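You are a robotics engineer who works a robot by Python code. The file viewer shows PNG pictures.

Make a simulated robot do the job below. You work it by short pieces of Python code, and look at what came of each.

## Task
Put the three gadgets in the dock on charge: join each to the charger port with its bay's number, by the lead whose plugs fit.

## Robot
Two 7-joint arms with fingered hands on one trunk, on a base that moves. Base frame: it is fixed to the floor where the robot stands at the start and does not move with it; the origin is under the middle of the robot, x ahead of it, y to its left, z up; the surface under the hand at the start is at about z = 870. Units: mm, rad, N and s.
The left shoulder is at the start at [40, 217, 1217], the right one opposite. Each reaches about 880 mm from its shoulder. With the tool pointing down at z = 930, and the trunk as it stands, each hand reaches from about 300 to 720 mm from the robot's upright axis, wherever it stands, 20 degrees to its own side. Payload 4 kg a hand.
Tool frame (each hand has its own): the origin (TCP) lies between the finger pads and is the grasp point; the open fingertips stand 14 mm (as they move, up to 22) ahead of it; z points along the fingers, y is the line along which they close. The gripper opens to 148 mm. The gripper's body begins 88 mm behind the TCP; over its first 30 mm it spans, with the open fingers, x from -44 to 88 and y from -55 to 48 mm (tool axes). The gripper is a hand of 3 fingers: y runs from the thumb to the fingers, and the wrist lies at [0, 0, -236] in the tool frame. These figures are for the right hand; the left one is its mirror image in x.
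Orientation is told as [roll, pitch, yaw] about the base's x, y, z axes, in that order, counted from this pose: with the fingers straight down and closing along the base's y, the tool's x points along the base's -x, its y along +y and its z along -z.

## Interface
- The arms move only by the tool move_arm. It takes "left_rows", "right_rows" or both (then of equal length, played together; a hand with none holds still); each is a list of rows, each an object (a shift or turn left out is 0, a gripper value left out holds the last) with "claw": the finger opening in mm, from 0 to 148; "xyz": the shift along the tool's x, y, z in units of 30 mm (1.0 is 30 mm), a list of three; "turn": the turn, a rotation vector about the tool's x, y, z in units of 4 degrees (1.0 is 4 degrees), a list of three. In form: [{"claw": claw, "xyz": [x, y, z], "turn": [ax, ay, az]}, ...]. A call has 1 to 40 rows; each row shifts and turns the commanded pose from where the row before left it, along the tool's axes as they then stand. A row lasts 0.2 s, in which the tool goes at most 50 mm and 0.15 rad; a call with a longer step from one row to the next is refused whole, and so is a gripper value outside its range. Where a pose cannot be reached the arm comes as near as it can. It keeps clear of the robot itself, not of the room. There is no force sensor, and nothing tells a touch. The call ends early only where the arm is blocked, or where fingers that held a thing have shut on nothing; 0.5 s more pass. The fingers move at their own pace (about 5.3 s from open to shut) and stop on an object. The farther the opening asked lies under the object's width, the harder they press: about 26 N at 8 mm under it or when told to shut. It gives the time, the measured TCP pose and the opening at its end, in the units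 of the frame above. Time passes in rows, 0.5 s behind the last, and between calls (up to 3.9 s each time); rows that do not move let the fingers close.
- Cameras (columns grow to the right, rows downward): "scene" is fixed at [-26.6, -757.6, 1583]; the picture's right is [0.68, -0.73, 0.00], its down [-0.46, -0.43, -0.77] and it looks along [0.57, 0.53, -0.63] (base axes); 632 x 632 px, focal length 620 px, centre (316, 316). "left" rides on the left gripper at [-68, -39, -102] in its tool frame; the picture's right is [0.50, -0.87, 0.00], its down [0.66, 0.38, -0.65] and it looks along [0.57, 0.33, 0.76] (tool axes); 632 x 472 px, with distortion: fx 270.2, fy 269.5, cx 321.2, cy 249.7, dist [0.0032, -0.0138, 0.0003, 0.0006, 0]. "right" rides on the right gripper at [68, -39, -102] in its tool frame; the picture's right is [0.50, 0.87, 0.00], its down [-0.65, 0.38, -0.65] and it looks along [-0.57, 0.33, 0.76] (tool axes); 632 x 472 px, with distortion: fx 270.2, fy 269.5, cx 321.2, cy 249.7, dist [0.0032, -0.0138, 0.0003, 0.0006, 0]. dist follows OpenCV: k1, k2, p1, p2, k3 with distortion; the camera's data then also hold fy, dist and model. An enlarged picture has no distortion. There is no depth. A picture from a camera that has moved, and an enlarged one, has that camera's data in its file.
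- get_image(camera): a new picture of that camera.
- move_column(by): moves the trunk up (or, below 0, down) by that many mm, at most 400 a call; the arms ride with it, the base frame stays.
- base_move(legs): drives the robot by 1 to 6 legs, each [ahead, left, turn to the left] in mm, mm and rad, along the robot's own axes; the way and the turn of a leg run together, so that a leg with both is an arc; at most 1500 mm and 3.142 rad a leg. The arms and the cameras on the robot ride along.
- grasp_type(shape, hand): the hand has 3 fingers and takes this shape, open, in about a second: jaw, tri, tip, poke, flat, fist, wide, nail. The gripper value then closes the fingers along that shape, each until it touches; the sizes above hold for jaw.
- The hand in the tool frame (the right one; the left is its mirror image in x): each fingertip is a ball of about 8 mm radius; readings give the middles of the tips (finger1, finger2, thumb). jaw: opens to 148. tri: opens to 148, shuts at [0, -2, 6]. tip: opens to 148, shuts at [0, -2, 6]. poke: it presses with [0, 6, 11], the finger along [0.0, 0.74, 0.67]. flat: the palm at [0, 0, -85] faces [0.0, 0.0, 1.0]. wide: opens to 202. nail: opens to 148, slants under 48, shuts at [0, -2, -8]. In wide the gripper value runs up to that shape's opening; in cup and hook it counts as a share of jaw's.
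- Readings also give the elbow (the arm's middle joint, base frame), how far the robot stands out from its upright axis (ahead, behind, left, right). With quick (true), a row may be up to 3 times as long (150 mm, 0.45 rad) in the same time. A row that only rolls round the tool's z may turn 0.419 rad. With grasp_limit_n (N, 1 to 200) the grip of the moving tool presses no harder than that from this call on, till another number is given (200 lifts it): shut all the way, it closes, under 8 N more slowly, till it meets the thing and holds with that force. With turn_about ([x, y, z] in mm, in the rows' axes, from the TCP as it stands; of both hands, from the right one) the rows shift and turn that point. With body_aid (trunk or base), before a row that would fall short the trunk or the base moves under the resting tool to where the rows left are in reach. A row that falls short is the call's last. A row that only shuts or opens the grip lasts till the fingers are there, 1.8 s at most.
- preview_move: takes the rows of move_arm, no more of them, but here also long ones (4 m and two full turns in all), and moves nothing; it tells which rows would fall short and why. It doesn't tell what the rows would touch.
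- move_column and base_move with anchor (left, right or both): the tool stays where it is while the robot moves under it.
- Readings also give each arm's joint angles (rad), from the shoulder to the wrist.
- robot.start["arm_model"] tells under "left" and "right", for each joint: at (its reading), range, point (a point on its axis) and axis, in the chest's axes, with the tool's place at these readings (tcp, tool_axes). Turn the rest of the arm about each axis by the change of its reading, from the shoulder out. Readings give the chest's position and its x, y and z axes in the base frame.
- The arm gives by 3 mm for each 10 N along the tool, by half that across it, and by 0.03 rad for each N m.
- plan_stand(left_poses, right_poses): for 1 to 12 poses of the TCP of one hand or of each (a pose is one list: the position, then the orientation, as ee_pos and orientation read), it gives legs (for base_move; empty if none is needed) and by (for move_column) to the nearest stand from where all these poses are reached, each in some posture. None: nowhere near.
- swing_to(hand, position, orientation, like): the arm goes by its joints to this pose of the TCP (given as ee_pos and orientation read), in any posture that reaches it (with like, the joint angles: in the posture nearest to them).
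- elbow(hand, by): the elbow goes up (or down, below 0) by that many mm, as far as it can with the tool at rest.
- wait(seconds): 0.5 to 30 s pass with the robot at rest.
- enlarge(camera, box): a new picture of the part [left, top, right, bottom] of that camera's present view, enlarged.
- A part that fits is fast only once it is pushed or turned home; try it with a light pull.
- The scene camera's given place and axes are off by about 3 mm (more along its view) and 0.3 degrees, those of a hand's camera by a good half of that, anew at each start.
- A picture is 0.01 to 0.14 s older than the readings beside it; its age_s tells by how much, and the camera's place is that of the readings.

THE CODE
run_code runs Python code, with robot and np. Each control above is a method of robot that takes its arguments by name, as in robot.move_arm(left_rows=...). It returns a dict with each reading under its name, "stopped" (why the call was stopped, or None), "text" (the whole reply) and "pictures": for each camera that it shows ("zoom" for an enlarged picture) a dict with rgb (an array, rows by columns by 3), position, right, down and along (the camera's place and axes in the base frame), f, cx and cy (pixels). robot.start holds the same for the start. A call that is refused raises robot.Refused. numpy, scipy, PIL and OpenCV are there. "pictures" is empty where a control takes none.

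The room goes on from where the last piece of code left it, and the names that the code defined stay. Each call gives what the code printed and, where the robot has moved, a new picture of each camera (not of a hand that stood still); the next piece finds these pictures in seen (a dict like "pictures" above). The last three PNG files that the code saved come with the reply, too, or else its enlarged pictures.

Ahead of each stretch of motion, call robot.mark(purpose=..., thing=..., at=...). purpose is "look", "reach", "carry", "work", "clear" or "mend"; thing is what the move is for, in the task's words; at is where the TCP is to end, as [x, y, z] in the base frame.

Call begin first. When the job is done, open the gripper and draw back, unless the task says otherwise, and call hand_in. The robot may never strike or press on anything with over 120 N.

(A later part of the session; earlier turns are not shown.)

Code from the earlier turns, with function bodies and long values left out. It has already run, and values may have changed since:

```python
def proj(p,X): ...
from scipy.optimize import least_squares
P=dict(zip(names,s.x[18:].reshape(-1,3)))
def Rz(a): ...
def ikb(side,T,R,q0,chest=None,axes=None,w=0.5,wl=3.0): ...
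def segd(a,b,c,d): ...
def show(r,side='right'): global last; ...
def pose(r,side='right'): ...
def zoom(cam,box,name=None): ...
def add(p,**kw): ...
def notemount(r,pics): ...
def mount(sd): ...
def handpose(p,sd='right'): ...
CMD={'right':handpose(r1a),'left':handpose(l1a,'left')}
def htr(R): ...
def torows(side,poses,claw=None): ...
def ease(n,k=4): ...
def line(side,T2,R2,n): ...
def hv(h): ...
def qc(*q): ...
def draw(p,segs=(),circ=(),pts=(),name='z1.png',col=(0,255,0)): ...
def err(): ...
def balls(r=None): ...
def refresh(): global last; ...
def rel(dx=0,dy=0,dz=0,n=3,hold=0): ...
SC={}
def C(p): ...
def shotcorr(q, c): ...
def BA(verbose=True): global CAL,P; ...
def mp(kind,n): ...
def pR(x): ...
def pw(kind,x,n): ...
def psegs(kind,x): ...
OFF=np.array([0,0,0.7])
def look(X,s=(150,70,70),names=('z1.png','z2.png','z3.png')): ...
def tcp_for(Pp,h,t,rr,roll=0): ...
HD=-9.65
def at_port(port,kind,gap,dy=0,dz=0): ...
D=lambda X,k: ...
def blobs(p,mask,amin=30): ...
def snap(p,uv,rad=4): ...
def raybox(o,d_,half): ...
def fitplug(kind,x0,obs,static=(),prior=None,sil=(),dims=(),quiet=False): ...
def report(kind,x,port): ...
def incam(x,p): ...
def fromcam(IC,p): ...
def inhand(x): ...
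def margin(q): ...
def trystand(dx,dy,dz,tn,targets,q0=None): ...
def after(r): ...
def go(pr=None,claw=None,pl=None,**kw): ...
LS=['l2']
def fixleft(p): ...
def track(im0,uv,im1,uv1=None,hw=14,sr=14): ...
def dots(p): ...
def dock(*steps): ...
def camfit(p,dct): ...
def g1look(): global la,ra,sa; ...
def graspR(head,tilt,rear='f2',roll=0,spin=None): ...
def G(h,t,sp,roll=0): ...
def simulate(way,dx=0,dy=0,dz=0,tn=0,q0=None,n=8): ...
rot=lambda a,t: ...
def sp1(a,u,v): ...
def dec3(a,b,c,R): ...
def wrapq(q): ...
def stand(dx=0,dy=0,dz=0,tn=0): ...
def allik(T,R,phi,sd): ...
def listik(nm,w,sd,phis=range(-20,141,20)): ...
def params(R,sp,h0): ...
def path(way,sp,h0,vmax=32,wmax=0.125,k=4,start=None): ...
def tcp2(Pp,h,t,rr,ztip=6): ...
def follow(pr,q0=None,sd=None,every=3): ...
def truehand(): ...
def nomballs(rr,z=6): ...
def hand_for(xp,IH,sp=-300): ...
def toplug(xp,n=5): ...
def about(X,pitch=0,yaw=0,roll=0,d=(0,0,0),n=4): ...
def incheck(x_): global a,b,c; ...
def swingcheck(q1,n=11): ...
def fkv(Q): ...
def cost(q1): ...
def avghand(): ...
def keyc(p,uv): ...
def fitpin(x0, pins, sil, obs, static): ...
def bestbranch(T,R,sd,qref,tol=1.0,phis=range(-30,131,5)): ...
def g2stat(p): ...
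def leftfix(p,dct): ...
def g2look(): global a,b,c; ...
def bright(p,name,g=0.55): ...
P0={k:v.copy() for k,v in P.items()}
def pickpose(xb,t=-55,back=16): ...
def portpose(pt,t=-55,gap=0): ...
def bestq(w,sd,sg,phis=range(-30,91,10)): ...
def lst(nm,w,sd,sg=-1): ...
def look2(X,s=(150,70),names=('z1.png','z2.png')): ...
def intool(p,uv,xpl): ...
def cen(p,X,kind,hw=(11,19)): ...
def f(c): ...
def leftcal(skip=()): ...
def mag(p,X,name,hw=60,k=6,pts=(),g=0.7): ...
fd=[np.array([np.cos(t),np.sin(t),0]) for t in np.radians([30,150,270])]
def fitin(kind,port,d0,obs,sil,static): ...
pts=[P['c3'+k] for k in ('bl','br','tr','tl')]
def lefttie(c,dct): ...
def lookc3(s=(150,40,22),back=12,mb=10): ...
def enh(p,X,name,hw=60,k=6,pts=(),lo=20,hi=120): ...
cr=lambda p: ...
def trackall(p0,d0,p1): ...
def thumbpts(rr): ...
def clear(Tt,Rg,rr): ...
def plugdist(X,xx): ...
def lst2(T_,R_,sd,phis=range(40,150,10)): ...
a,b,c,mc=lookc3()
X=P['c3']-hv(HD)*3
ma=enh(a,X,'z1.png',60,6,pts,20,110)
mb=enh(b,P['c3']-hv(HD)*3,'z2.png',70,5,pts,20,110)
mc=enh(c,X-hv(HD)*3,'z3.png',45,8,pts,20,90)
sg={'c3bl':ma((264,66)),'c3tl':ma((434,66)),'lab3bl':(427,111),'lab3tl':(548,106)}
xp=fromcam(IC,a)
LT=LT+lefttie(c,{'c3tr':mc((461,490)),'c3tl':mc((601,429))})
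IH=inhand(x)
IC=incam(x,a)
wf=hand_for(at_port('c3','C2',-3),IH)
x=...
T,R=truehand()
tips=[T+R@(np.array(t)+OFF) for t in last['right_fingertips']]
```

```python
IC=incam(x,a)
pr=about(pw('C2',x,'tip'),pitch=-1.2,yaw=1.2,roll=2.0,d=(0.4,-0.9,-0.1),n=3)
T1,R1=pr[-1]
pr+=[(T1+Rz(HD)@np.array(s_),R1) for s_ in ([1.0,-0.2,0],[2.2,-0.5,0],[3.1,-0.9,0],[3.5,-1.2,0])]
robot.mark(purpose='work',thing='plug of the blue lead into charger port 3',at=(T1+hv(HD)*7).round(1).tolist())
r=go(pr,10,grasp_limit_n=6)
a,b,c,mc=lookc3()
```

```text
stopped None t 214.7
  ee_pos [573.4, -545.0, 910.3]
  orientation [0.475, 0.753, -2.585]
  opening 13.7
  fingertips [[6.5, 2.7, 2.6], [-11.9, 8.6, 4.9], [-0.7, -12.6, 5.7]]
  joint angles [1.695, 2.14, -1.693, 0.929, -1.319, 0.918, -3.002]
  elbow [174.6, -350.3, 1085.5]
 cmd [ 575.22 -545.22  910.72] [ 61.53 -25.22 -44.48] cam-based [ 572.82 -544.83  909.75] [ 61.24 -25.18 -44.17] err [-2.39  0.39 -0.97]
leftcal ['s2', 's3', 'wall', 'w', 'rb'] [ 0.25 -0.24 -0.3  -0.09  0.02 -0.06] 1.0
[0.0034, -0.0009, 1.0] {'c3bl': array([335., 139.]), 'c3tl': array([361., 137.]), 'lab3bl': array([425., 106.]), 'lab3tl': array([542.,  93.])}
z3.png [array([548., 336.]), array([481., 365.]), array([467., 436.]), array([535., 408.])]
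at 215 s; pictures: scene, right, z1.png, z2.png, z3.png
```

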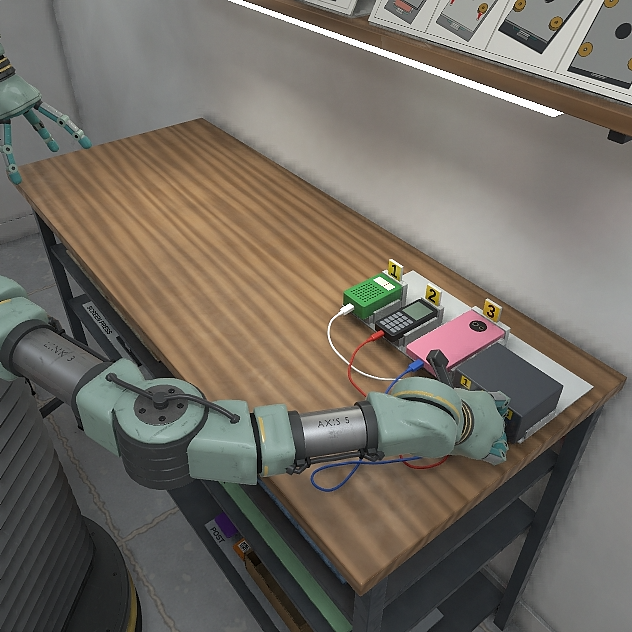

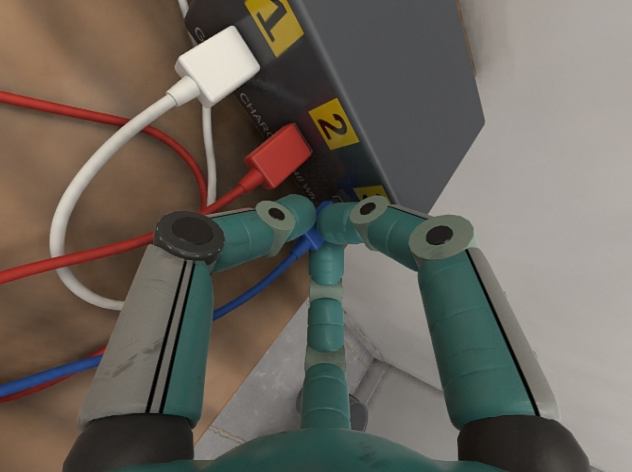

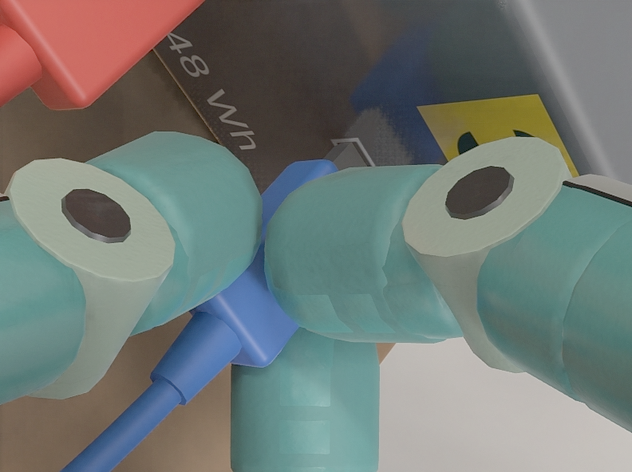

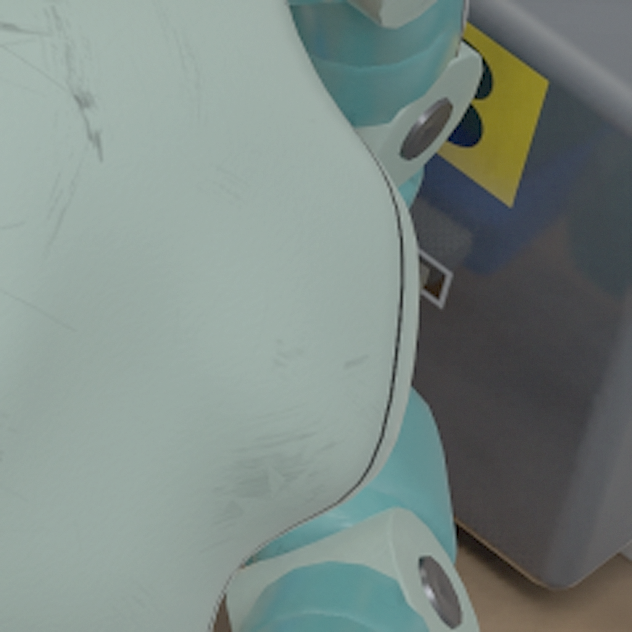

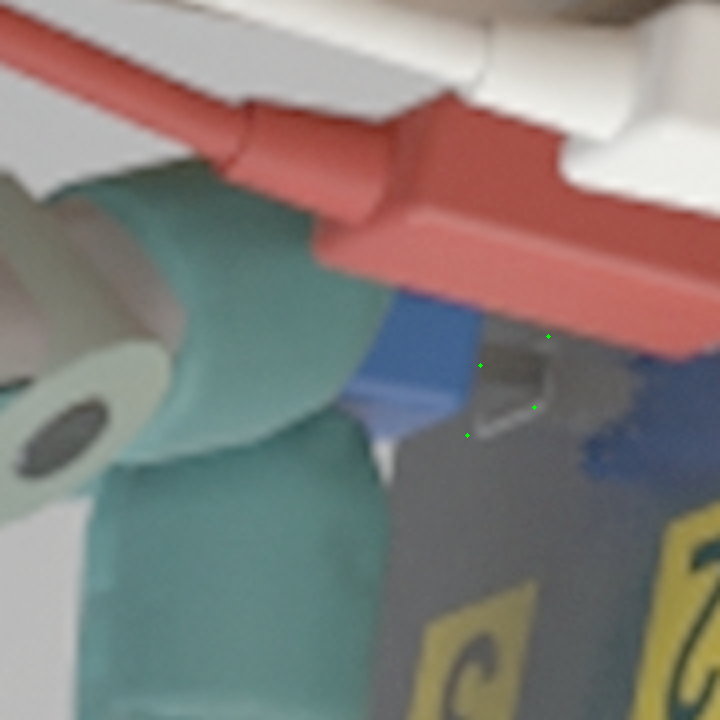

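```python
Pk={k:P[k].copy() for k in P if k.startswith(('c3','lab3'))}
obs=[(b,'c3br',(443,307)),(b,'c3tr',(454,273)),(b,'lab3br',(512,207)),(b,'lab3tr',(549,81)),(c,'c3tr',mc((476,438))),(c,'c3tl',mc((545,409)))]
s=least_squares(lambda v:np.concatenate([proj(C(p_),Pk[k]+[v[0],v[1],0])-uv for p_,k,uv in obs]),np.zeros(2));print(Rz(HD).T@np.r_[s.x,0],s.fun.round(1))
for k in Pk: P[k]=Pk[k]+[*s.x,0]
pts=[P['c3'+k] for k in ('bl','br','tr','tl')]
sg={'c3bl':(330,140),'c3tl':(358,138),'lab3bl':(417,108),'lab3tl':(538,95)}
x=fitin('C2','c3',1.0,[(a,{'rel':(167,392)})],[(a,[(310,161),(250,366),(291,338),(296,332)]),(c,[mc((425,426)),mc((479,350))])],[(a,sg)])
T,R=truehand();print(T-CMD['right'][0],params(R,-300,-10))
tips=[T+R@(np.array(t)+OFF) for t in last['right_fingertips']]
print([pR(x).T@(t-x[:3]) for t in tips],[D(t,'c3') for t in tips])
for p_,n in ((a,'z1.png'),(c,'z2.png')): draw(dict(p_,rgb=(255*(p_['rgb']/255.)**0.6).astype(np.uint8)),psegs('C2',x),name=n)
```

```text
[ 1.1  -0.22  0.  ] [-0.2 -0.1 -1.2 -0.4  1.9 -0.1 -1.1  1.9  1.5  0.3  1.1  0.5]
depth,yaw,pitch,roll [ 0.67 -2.05  0.35 -0.55] cost 12.1 [ 3.4  0.  -0.1 -0.4 -0.3 -0.8]
[-1.13 -0.08 -0.48] [  -7.72  -49.45 -300.      2.99]
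[array([-9.8 ,  1.24, 11.16]), array([-15.45, -12.77,  -1.1 ]), array([-17.1 ,  11.16,  -0.84])] [array([-15.38,   2.42,  11.18]), array([-21.61, -11.5 ,  -0.91]), array([-22.4 ,  12.48,  -0.86])]
at 215 s; pictures: z1.png, z2.png
```

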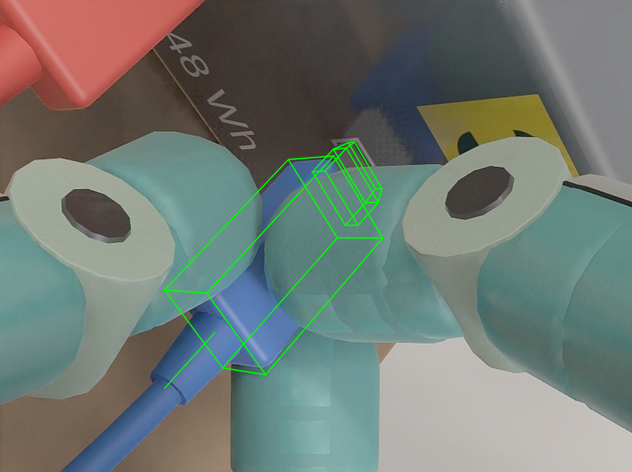

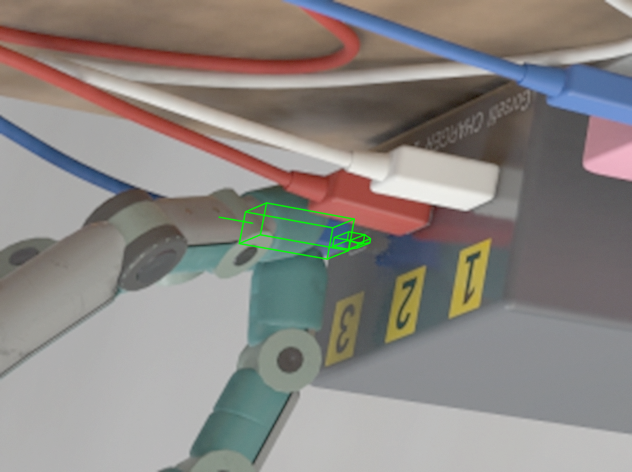

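```python
pr=dock([0.6,0,0],[1.3,-0.1,-0.2],[1.9,-0.2,-0.3],[2.7,-0.2,-0.4],[3.6,-0.2,-0.4],[4.5,-0.2,-0.4],[5.0,-0.2,-0.4])
r=go(pr,8,grasp_limit_n=12)
a,b,c,mc=lookc3()
```

```text
stopped None t 216.3
  ee_pos [576.2, -546.4, 911.1]
  orientation [0.477, 0.756, -2.585]
  opening 12.9
  fingertips [[3.5, 1.7, 1.3], [-11.0, 7.8, 5.0], [0.4, -11.9, 4.8]]
  joint angles [1.817, 2.128, -1.642, 0.897, -1.511, 1.016, -3.002]
  elbow [184.8, -346.4, 1065.3]
 cmd [ 580.11 -546.25  910.32] [ 61.53 -25.22 -44.48] cam-based [ 576.17 -547.92  911.28] [ 61.25 -25.19 -44.2 ] err [-3.94 -1.67  0.95]
leftcal ['s2', 's3', 'wall', 'w', 'rb'] [-0.4  -0.53 -0.07 -0.19 -0.24 -0.  ] 0.9
[0.0022, -0.0004, 1.0] {'c3bl': array([342., 135.]), 'c3tl': array([368., 133.]), 'lab3bl': array([429., 102.]), 'lab3tl': array([544.,  88.])}
z3.png [array([561., 341.]), array([493., 369.]), array([480., 440.]), array([547., 412.])]
at 216 s; pictures: scene, z1.png, z2.png, z3.png
```

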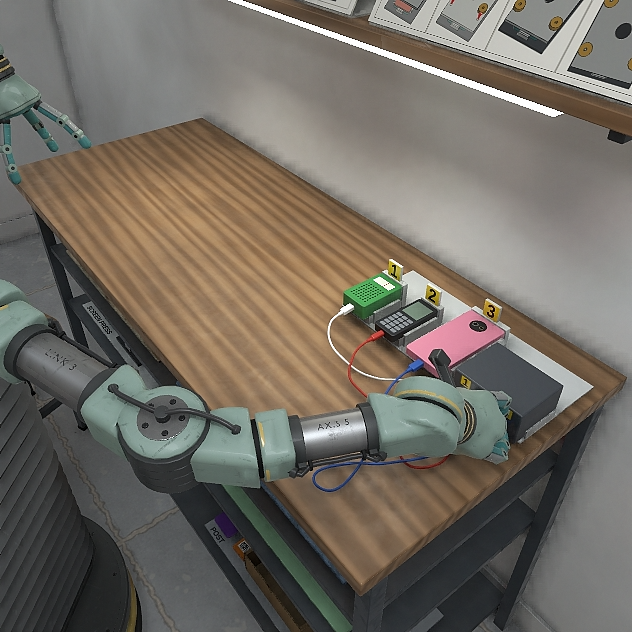

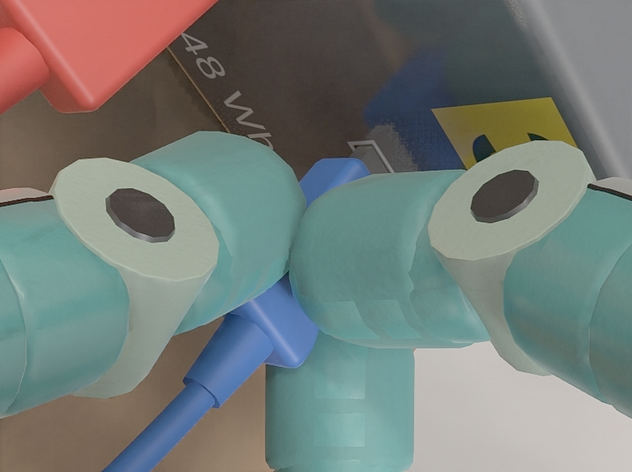

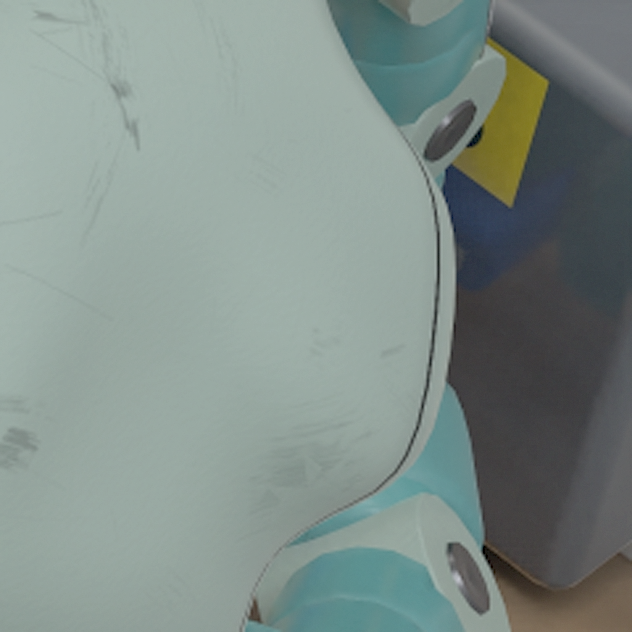

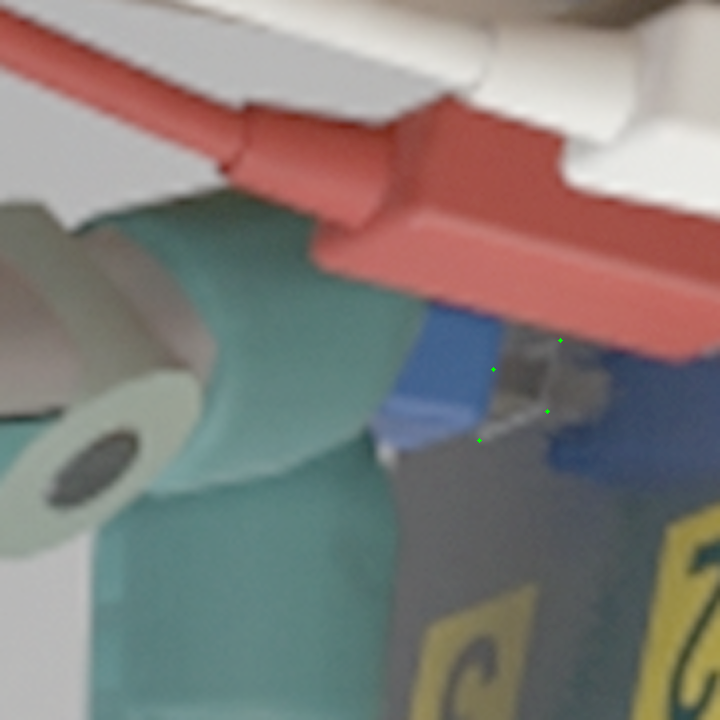

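```python
sg={'c3bl':(347,143),'c3tl':(374,140),'lab3bl':(431,109),'lab3tl':(551,97)}
x=fitin('C2','c3',2.3,[(a,{'rel':(200,393)})],[(a,[(335,158),(364,165),(283,368),(313,346)]),(c,[mc((445,437)),mc((497,365))])],[(a,sg)])
T,R=truehand();print(T-CMD['right'][0],params(R,-300,-10))
tips=[T+R@(np.array(t)+OFF) for t in last['right_fingertips']]
print([pR(x).T@(t-x[:3]) for t in tips],[D(t,'c3') for t in tips])
for p_,n in ((a,'z1.png'),(c,'z2.png')): draw(dict(p_,rgb=(255*(p_['rgb']/255.)**0.6).astype(np.uint8)),psegs('C2',x),name=n)
```

```text
depth,yaw,pitch,roll [ 2.81  0.47 -0.29  4.68] cost 8.3 [ 1.3  0.2  0.5 -0.5 -0.1 -0.8]
[-3.49 -0.92  0.35] [  -7.71  -49.48 -300.      3.05]
[array([-11.92,   1.2 ,  10.1 ]), array([-15.02, -11.68,   0.85]), array([-15.74,  11.07,   0.36])] [array([-15.55,   0.34,  10.08]), array([-18.5 , -11.77,  -0.2 ]), array([-19.41,  10.93,   1.15])]
at 216 s; pictures: z1.png, z2.png
```

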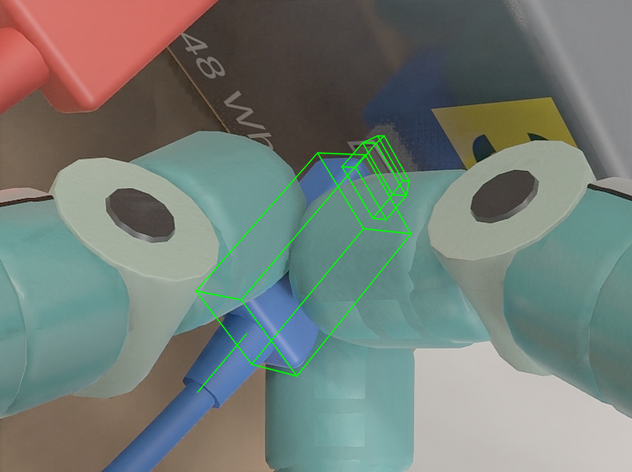

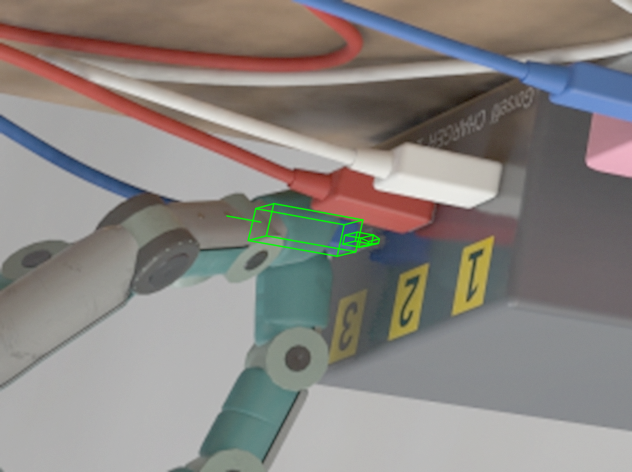

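```python
pr=about(pw('C2',x,[4,0,0]),pitch=-1.0,yaw=0,roll=-2.5,d=(0.6,0,-0.3),n=3)
T1,R1=pr[-1]
pr+=[(T1+Rz(HD)@np.array(s_),R1) for s_ in ([0.9,0,0],[1.9,0,0],[2.9,0,0],[3.6,0,0],[4.0,0,0])]
r=go(pr,8,grasp_limit_n=14)
a,b,c,mc=lookc3(mb=6)
```

```text
stopped None t 218.2
  ee_pos [580.2, -546.9, 911.2]
  orientation [0.542, 0.74, -2.543]
  opening 13.3
  fingertips [[4.4, 1.6, 0.5], [-11.0, 7.8, 5.0], [0.2, -12.5, 4.6]]
  joint angles [1.827, 2.138, -1.658, 0.939, -1.538, 0.953, -2.967]
  elbow [182.4, -346.3, 1059.8]
 cmd [ 584.57 -546.64  909.67] [ 62.29 -23.16 -46.39] cam-based [ 581.56 -546.85  910.43] [ 61.96 -23.06 -46.37] err [-3.   -0.22  0.77]
leftcal ['s2', 's3', 'wall', 'w', 'rb'] [ 0.03 -0.16 -0.08  0.04 -0.03  0.06] 3.1
[0.0018, 0.0, 1.0] {'c3bl': array([343., 131.]), 'c3tl': array([370., 131.]), 'lab3bl': array([436., 106.]), 'lab3tl': array([556., 101.])}
z3.png [array([501., 327.]), array([433., 356.]), array([420., 426.]), array([488., 398.])]
at 218 s; pictures: scene, right, z1.png, z2.png, z3.png
```

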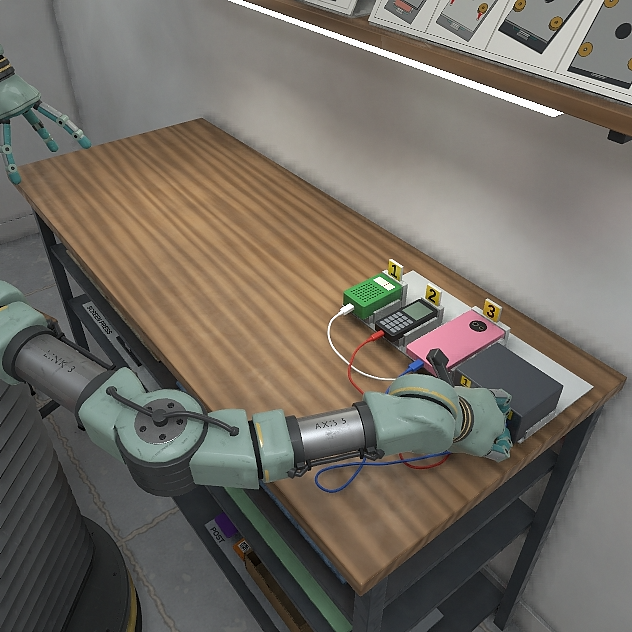

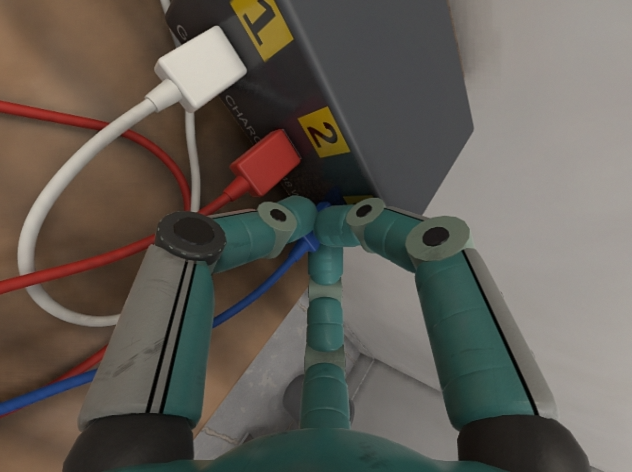

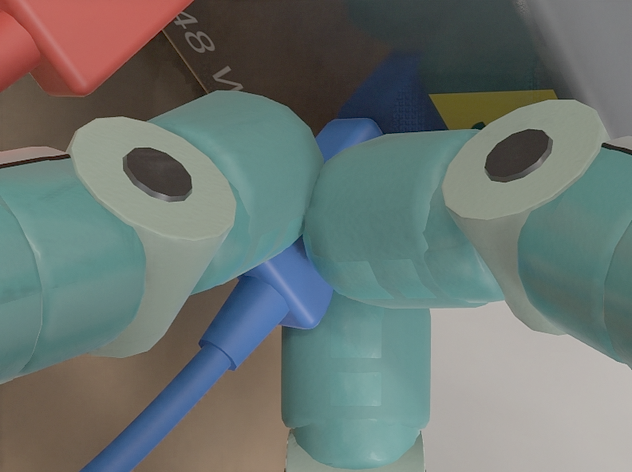

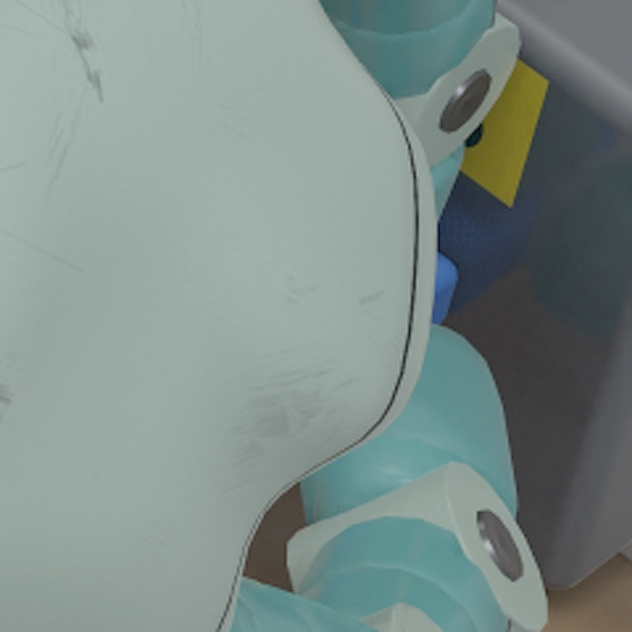

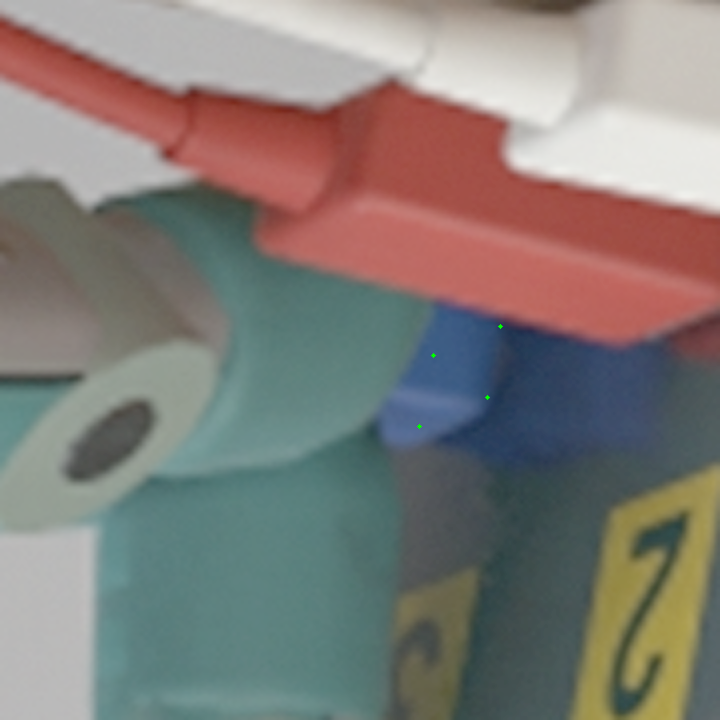

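```python
pr=dock([-1.2,0,0],[-3.0,0.1,0.1],[-4.7,0.2,0.2],[-5.8,0.2,0.2],[-6.4,0.2,0.2],[-6.6,0.2,0.2])
robot.mark(purpose='work',thing='light pull on the blue plug in charger port 3',at=pr[-1][0].round(1).tolist())
r=go(pr,8,grasp_limit_n=10)
a,b,c,mc=lookc3(mb=6)
```

```text
stopped None t 219.7
  ee_pos [578.0, -546.5, 910.9]
  orientation [0.546, 0.74, -2.543]
  opening 13.3
  fingertips [[3.7, 2.7, 0.8], [-11.2, 8.9, 6.0], [0.2, -12.5, 4.6]]
  joint angles [1.819, 2.157, -1.656, 0.976, -1.543, 0.937, -2.943]
  elbow [172.5, -347.7, 1061.6]
 cmd [ 578.09 -545.33  909.87] [ 62.29 -23.16 -46.39] cam-based [ 578.2  -545.76  910.46] [ 62.   -22.98 -46.66] err [ 0.11 -0.42  0.59]
leftcal ['s2', 's3', 'wall', 'w', 'rb'] [ 0.76 -0.01  0.01  0.13  0.5   0.1 ] 1.5
[0.0035, -0.0012, 1.0] {'c3bl': array([339., 132.]), 'c3tl': array([367., 131.]), 'lab3bl': array([434., 105.]), 'lab3tl': array([554.,  99.])}
z3.png [array([500., 327.]), array([433., 356.]), array([419., 427.]), array([487., 398.])]
at 220 s; pictures: scene, z1.png, z2.png, z3.png
```

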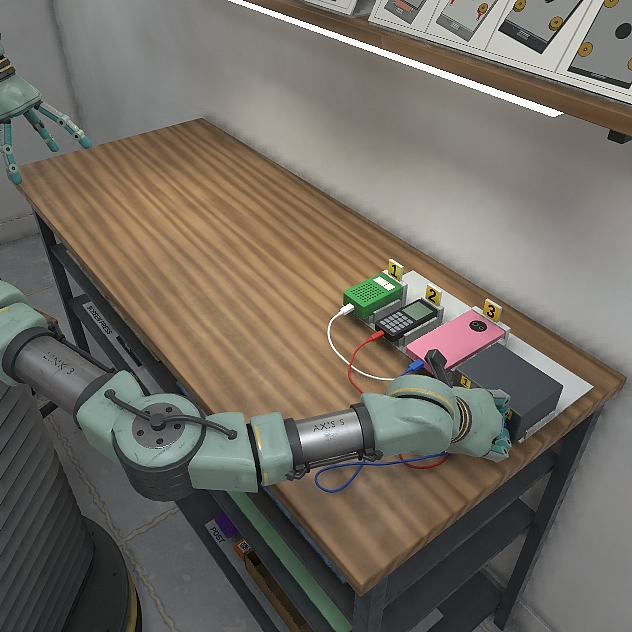

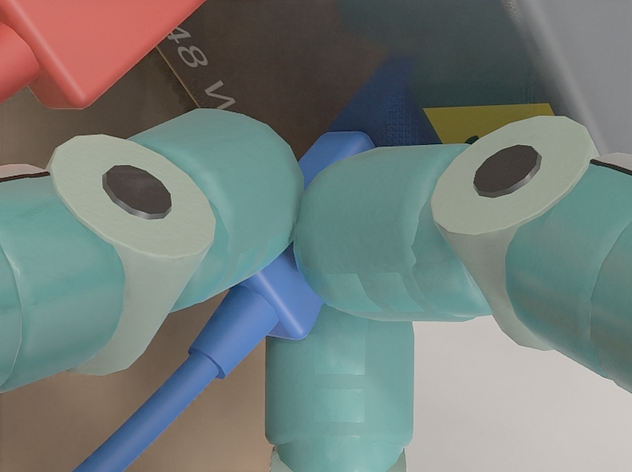

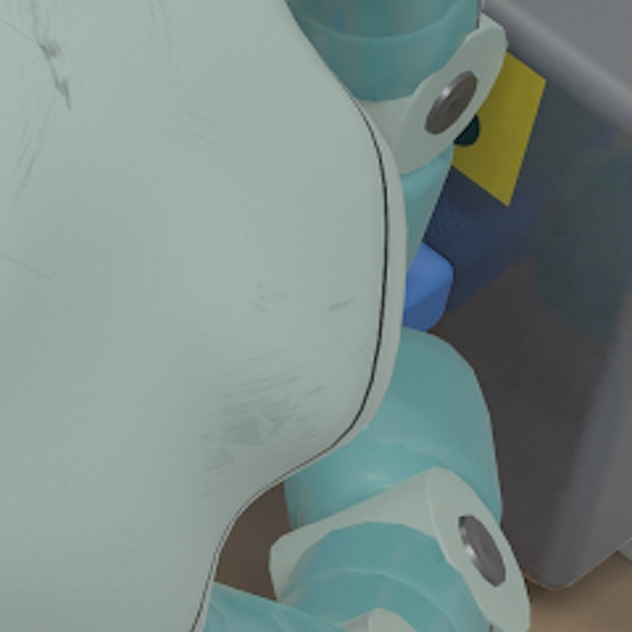

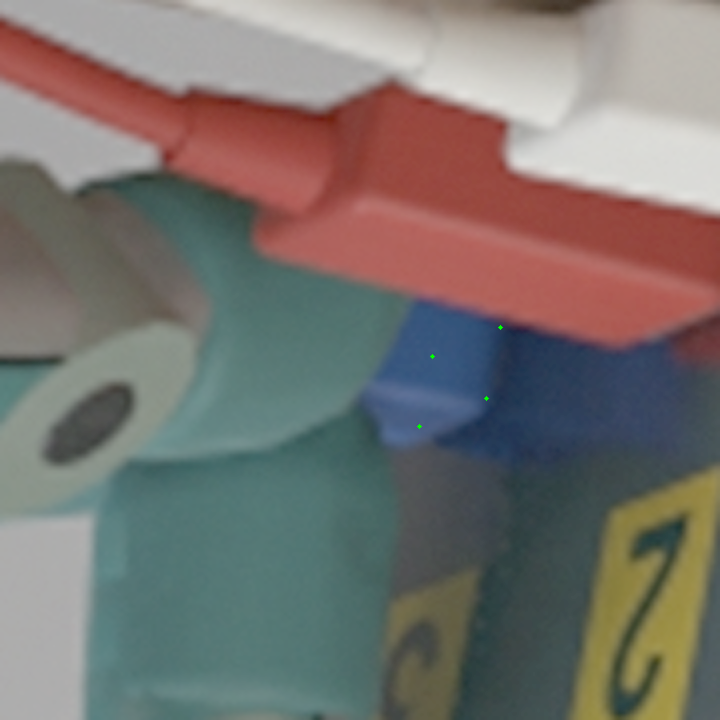

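```python
pr=dock([-0.7,0,0],[-1.5,0,0],[-2.0,0,0])
r=go(pr,8,grasp_limit_n=8)
a,b,c,mc=lookc3(mb=6)
```

```text
stopped None t 220.8
  ee_pos [576.9, -543.9, 909.3]
  orientation [0.546, 0.739, -2.542]
  opening 12.9
  fingertips [[5.4, 3.6, 1.8], [-11.2, 8.9, 6.0], [-0.5, -12.1, 4.5]]
  joint angles [1.819, 2.162, -1.658, 0.984, -1.543, 0.935, -2.939]
  elbow [173.5, -347.7, 1062.8]
 cmd [ 576.12 -545.    909.87] [ 62.29 -23.16 -46.39] cam-based [ 578.17 -544.76  910.19] [ 62.04 -23.1  -46.7 ] err [2.05 0.23 0.32]
leftcal ['s2', 's3', 'wall', 'w', 'rb'] [ 0.02  0.15  0.03 -0.02  0.07 -0.07] 1.7
[0.0037, -0.001, 1.0] {'c3bl': array([341., 133.]), 'c3tl': array([369., 132.]), 'lab3bl': array([436., 107.]), 'lab3tl': array([557., 100.])}
z3.png [array([504., 327.]), array([436., 356.]), array([423., 427.]), array([490., 398.])]
at 221 s; pictures: scene, z1.png, z2.png, z3.png
```

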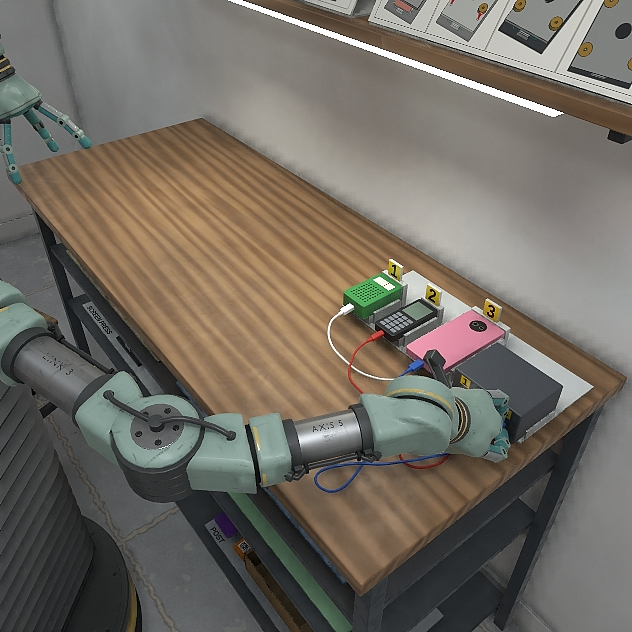

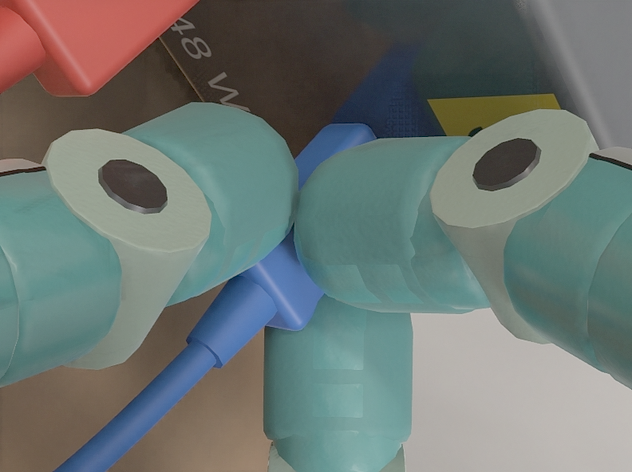

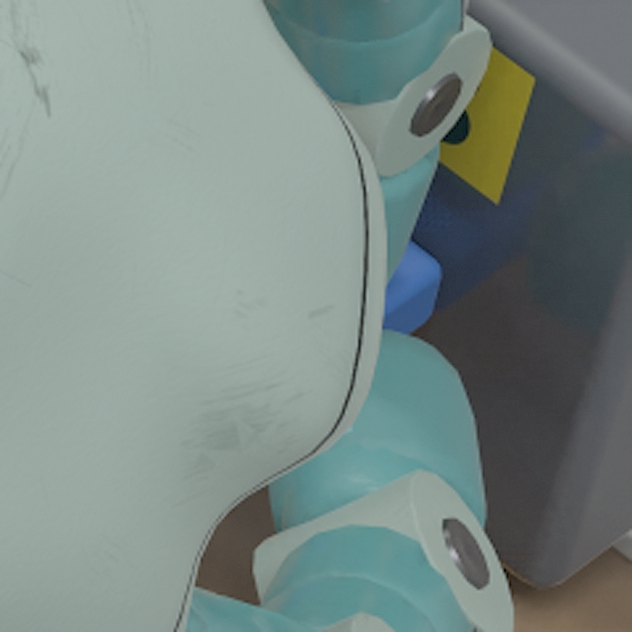

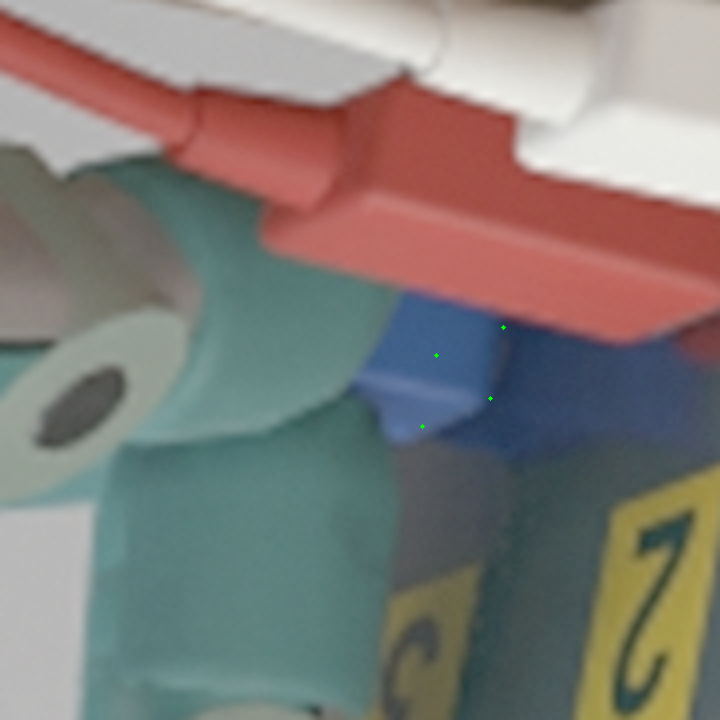

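```python
a,b,c=look(P0['c2']-hv(HD)*8+[0,0,6],s=(190,50,22));c['shot']='LT'
bright(a,'z1.png',0.6);print({k:proj(C(a),P[k]).round() for k in ('lab2bl','lab2br','lab2tr','lab2tl')})
mc=mag(c,P0['c2']-hv(HD)*8,'z2.png',120,3,[P['c2'+k] for k in ('bl','br','tr','tl')]+[P['lab2'+k] for k in ('bl','br')],g=0.55)
aw,_=look2(P0['c1']-hv(HD)*8+[0,0,2],s=(190,50),names=(None,None));bright(aw,'z3.png',0.6)
```

```text
{'lab2bl': array([362., 119.]), 'lab2br': array([432., 249.]), 'lab2tr': array([536., 231.]), 'lab2tl': array([466.,  81.])}
z2.png [array([496., 325.]), array([425., 356.]), array([410., 433.]), array([482., 403.]), array([473., 527.]), array([385., 561.])]
at 221 s; pictures: z1.png, z2.png, z3.png
```

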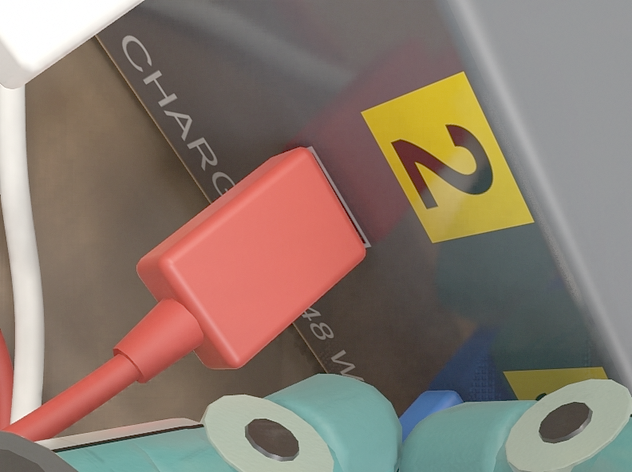

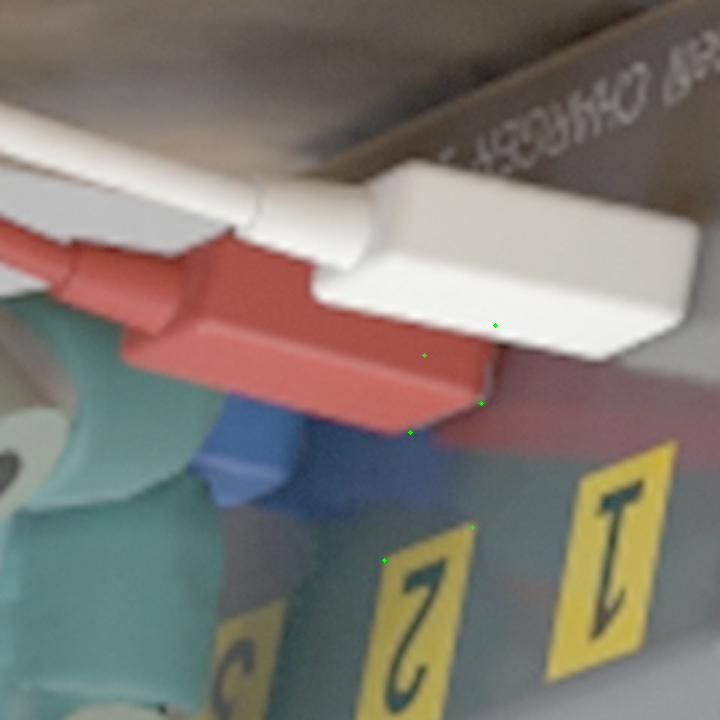

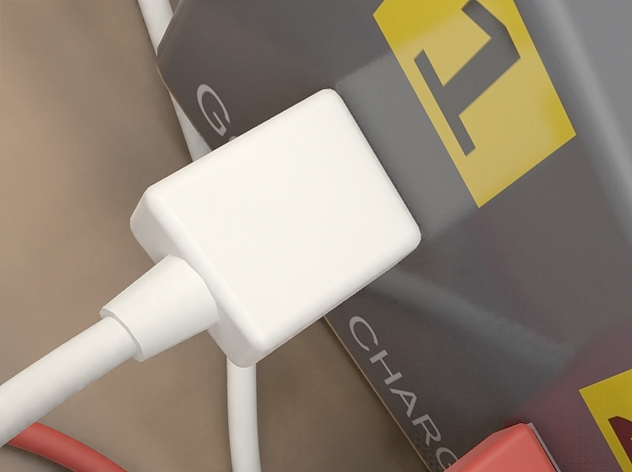

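```python
sg={'lab2bl':(361,113),'lab2br':(432,243),'lab2tr':(535,223),'lab2tl':(465,71),'c2tr':(372,247),'c2tl':(312,146)}
camfit(a,sg)
lefttie(c,{'lab2bl':mc((476,521)),'lab2br':mc((386,558)),'lab1bl':mc((679,441)),'lab1br':mc((580,481))})
xr=fitplug('A2',np.r_[at_port('c2','A2',-8.2)[:3],HD,-5,0],[(a,{'rel':(131,366)}),(c,{'rel':mc((60,268))})],static=[(a,sg)],
 sil=[(a,[(180,229),(250,175),(325,178),(352,224),(330,292),(270,343),(225,369),(143,284)]),(c,[mc((170,377)),mc((330,417)),mc((440,415)),mc((124,345)),mc((205,247))])],prior=np.array([2,2,2,5,8,5.]))
report('A2',xr,'c2');draw(a,psegs('A2',xr),name='z1.png')
```

```text
camfit 6 11.4 [-0.56 -0.57 -0.05]
lefttie [ 0.04 -1.03  0.15] 24.8
plug [ 601.34 -512.43  902.35  -11.44   -4.33    0.25] sd [0.09 0.1  0.12 0.29 0.39 0.74] cost 13.1 {}
 res [-0.9  0.8  0.7 -0.6  0.6 -0.5 -0.5  1.1 -0.1 -1.   1.5 -0.2 -0.1 -0.9  0.4  0.1 -0.1] shot [-0.7 -1.  -0.3  0.8  0.3  0.1]
tip-port (ahead,left,up) [ 8.62 -0.17  0.61] yaw -1.79 pitch(down+) -4.33 roll 0.25
at 221 s; pictures: z1.png
```

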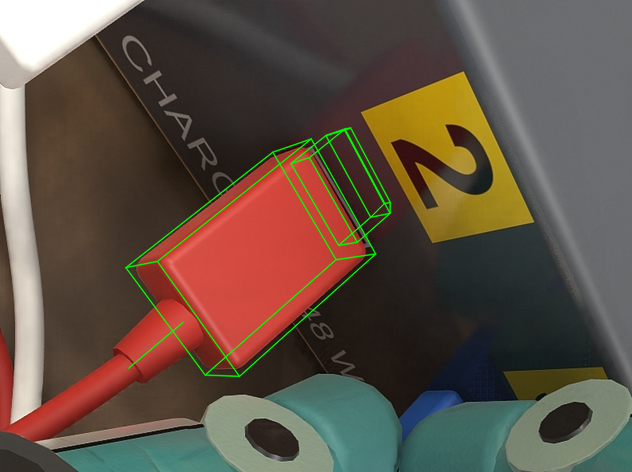

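```python
T,R=CMD['right'];Tt,Rt=truehand();print(Rz(HD).T@(Tt-T),D(Tt,'c2'),params(R,-300,-10))
EW=Rz(HD)@np.array([0.3,-0.5,0.2])
def lead(lat,W,L,droop,dl):
    hard=[(np.array([f_,lat+l_,f_*droop]),4.5) for f_ in np.linspace(-4.5,-L+4.5,5) for l_ in (-(W/2-4.5),W/2-4.5)]+[(np.array([f_,lat,f_*droop]),3.4) for f_ in (-L-1,-L-4,-L-7)]
    soft=[(np.array([-L-9-s_,lat+np.interp(s_,[0,7,41,60],[0,0,7,17])*dl,(-L-9)*droop+np.interp(s_,[0,7,41,60],[0,-1.2,-9.7,-17])]),2.0) for s_ in range(0,61,4)]
    return hard,soft
OB={'white':lead(38,16.3,26.2,0.02,0.3),'red':lead(0.5,16.1,26.1,0.075,1),'blue':lead(-38,12.4,23.7,0.02,1.2)}
def clear2(Tt,Rg,rr):
    hp_=[(D(Tt+Rg@Q_@p_,'c2'),r_) for Q_ in (np.eye(3),Rz(-120)) for p_,r_ in thumbpts(rr)]
    A_=np.array([h_[0] for h_ in hp_]);r_=np.array([h_[1] for h_ in hp_])
    dd=lambda L:round(float(min((np.linalg.norm(A_-q_,axis=1)-r_-s_).min() for q_,s_ in L)),1)
    return {k:(dd(v[0]),dd(v[1])) for k,v in OB.items()},round(float(-D(Tt+Rg@(fd[0]*rr+[0,0,6.3]+OFF),'c2')[0]-8.4),1)
for t_ in (-50,-55):
    Rg=G(-10.5,t_,-300,0)
    for f_,z_ in ((-28,0.3),(-22,0.3),(-22,1.5)):
        Tq=P['c2']+Rz(HD)@[f_,0.7,z_]-Rg@(-fd[0]*17.5/2+[0,0,5.8]+OFF);print(t_,f_,z_,clear2(Tq,Rg,20),clear2(Tq,Rg,17.5))
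print('release',[clear2(T+EW+Rz(HD)@np.array(s_),R,18) for s_ in ([0,0,0],[-5,0,0.5],[-8,0,2],[-10,1,8])])
```

```text
[ 1.64 -0.12  0.16] [-18.01 -36.35   7.61] [  -7.53  -50.64 -300.      0.45]
-50 -28 0.3 ({'white': (4.3, 4.6), 'red': (2.0, 7.6), 'blue': (6.9, 5.4)}, 0.7) ({'white': (6.2, 6.5), 'red': (-0.0, 5.9), 'blue': (8.8, 7.0)}, 2.3)
-50 -22 0.3 ({'white': (1.8, 3.9), 'red': (0.3, 10.2), 'blue': (5.2, 5.2)}, -5.3) ({'white': (3.8, 5.4), 'red': (-1.7, 8.9), 'blue': (7.1, 6.9)}, -3.7)
-50 -22 1.5 ({'white': (2.0, 4.7), 'red': (0.4, 10.5), 'blue': (5.7, 6.1)}, -5.3) ({'white': (4.1, 6.3), 'red': (-1.5, 9.2), 'blue': (7.6, 7.8)}, -3.7)
-55 -28 0.3 ({'white': (4.2, 3.7), 'red': (2.0, 7.6), 'blue': (6.9, 4.0)}, 2.7) ({'white': (6.2, 5.3), 'red': (-0.0, 5.9), 'blue': (8.8, 5.5)}, 4.1)
-55 -22 0.3 ({'white': (1.8, 2.5), 'red': (0.3, 10.1), 'blue': (5.0, 3.5)}, -3.3) ({'white': (3.8, 4.2), 'red': (-1.7, 8.7), 'blue': (6.9, 4.8)}, -1.9)
-55 -22 1.5 ({'white': (1.9, 3.4), 'red': (0.4, 10.4), 'blue': (5.3, 4.5)}, -3.3) ({'white': (4.0, 5.1), 'red': (-1.5, 9.0), 'blue': (7.3, 5.9)}, -1.9)
release [({'white': (34.7, 28.9), 'red': (3.0, 4.7), 'blue': (-0.3, 8.1)}, -5.9), ({'white': (37.0, 30.3), 'red': (4.9, 5.8), 'blue': (0.5, 5.9)}, -0.9), ({'white': (38.6, 32.1), 'red': (6.0, 7.2), 'blue': (1.7, 4.5)}, 2.1), ({'white': (40.1, 36.7), 'red': (6.9, 9.8), 'blue': (2.0, 3.8)}, 4.1)]
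at 221 s; pictures: none, as the robot has not moved
```

```python
T,R=CMD['right']
Rg=G(-10.8,-55,-300,0);Tq=P['c2']+Rz(HD)@[-29,0.7,3.5]-Rg@(-fd[0]*17.5/2+[0,0,5.8]+OFF)-EW
pr=dock([0.3,0,0],[0.2,0,0],[-1.0,0,0],[-3.5,0,0.3],[-6.5,0,1.5])
pp=params(R,-300,-10)
pr+=path([np.r_[T+Rz(HD)@[-9.5,1.5,15],pp],np.r_[T+Rz(HD)@[-11,18,28],-9,-53,-300,0],np.r_[Tq+Rz(HD)@[0,-1,14],-10.8,-55,-300,0],np.r_[Tq,-10.8,-55,-300,0]],-300,-10,vmax=11,k=3,start=pr[-1])
cl=[20]*6+[23]*(len(pr)-6)
for (T_,R_),c_ in zip(pr[3:],cl[3:]): print(D(T_+EW,'c2').round(),clear2(T_+EW,R_,8+c_/2))
assert min(min(clear2(T_+EW,R_,8+c_/2)[0][k]) for (T_,R_),c_ in zip(pr[4:],cl[4:]) for k in OB)>0.3
robot.mark(purpose='mend',thing='red plug in charger port 2, tilted by the thumb',at=Tq.round(1).tolist())
r=go(pr,cl,grasp_limit_n=5)
leftcal(skip=('lab1','lab2','lab3'));SC['LT']=SC[LS[0]]+np.r_[LT,0,0,0]
a,b,c=look(P0['c2']-hv(HD)*16+[0,0,4],s=(220,70,26));c['shot']='LT'
print({k:proj(C(a),P[k]).round() for k in ('lab2bl','lab2br','lab2tr','lab2tl','lab3bl','lab3br')},last['chest axes'][2])
bright(a,'z1.png',0.7);bright(b,'z2.png',0.7);bright(c,'z3.png',0.7)
```

```text
[-23. -37.   8.] ({'white': (36.3, 29.8), 'red': (4.2, 5.4), 'blue': (0.1, 6.6)}, -2.4)
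[-26. -37.   9.] ({'white': (37.9, 31.4), 'red': (5.5, 6.8), 'blue': (1.0, 5.1)}, 0.6)
[-27. -37.  12.] ({'white': (39.2, 34.1), 'red': (6.1, 8.5), 'blue': (1.5, 4.8)}, 1.6)
[-28. -36.  19.] ({'white': (40.5, 37.9), 'red': (6.8, 10.6), 'blue': (4.4, 6.4)}, 2.2)
[-29. -32.  28.] ({'white': (39.4, 40.5), 'red': (9.8, 13.9), 'blue': (7.5, 9.2)}, 3.1)
[-30. -24.  34.] ({'white': (34.9, 38.6), 'red': (12.5, 15.5), 'blue': (10.7, 12.3)}, 4.1)
[-30. -14.  35.] ({'white': (27.4, 31.3), 'red': (13.2, 15.5), 'blue': (12.6, 14.1)}, 4.7)
[-30.  -5.  32.] ({'white': (18.1, 22.1), 'red': (11.2, 15.4), 'blue': (14.1, 15.8)}, 4.3)
[-29.   0.  24.] ({'white': (9.4, 12.9), 'red': (7.3, 12.5), 'blue': (12.4, 13.7)}, 4.0)
[-29.   1.  18.] ({'white': (6.0, 8.2), 'red': (3.7, 8.7), 'blue': (9.5, 9.3)}, 4.0)
[-29.   1.  14.] ({'white': (5.2, 6.1), 'red': (2.6, 7.5), 'blue': (8.5, 6.9)}, 4.0)
stopped None t 224.7
  ee_pos [573.4, -506.1, 917.2]
  orientation [0.614, 0.786, -2.548]
  opening 23.6
  fingertips [[17.5, 9.3, 5.0], [-17.0, 9.9, 6.0], [0.0, -20.3, 5.5]]
  joint angles [1.796, 2.283, -1.686, 1.325, -1.728, 0.749, -2.524]
  elbow [128.4, -352.0, 1055.1]
 cmd [ 572.58 -506.42  916.61] [ 60.88 -24.18 -51.04] cam-based [ 573.48 -506.6   916.51] [ 60.62 -24.07 -50.73] err [ 0.9  -0.19 -0.1 ]
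leftcal ['s2', 's3', 'wall', 'w', 'rb'] [-0.32  0.02  0.04 -0.03 -0.09 -0.05] 1.2
{'lab2bl': array([379., 131.]), 'lab2br': array([422., 205.]), 'lab2tr': array([503., 201.]), 'lab2tl': array([462., 119.]), 'lab3bl': array([471., 280.]), 'lab3br': array([502., 335.])} [0.0035, -0.0009, 1.0]
at 225 s; pictures: scene, right, z1.png, z2.png, z3.png
```

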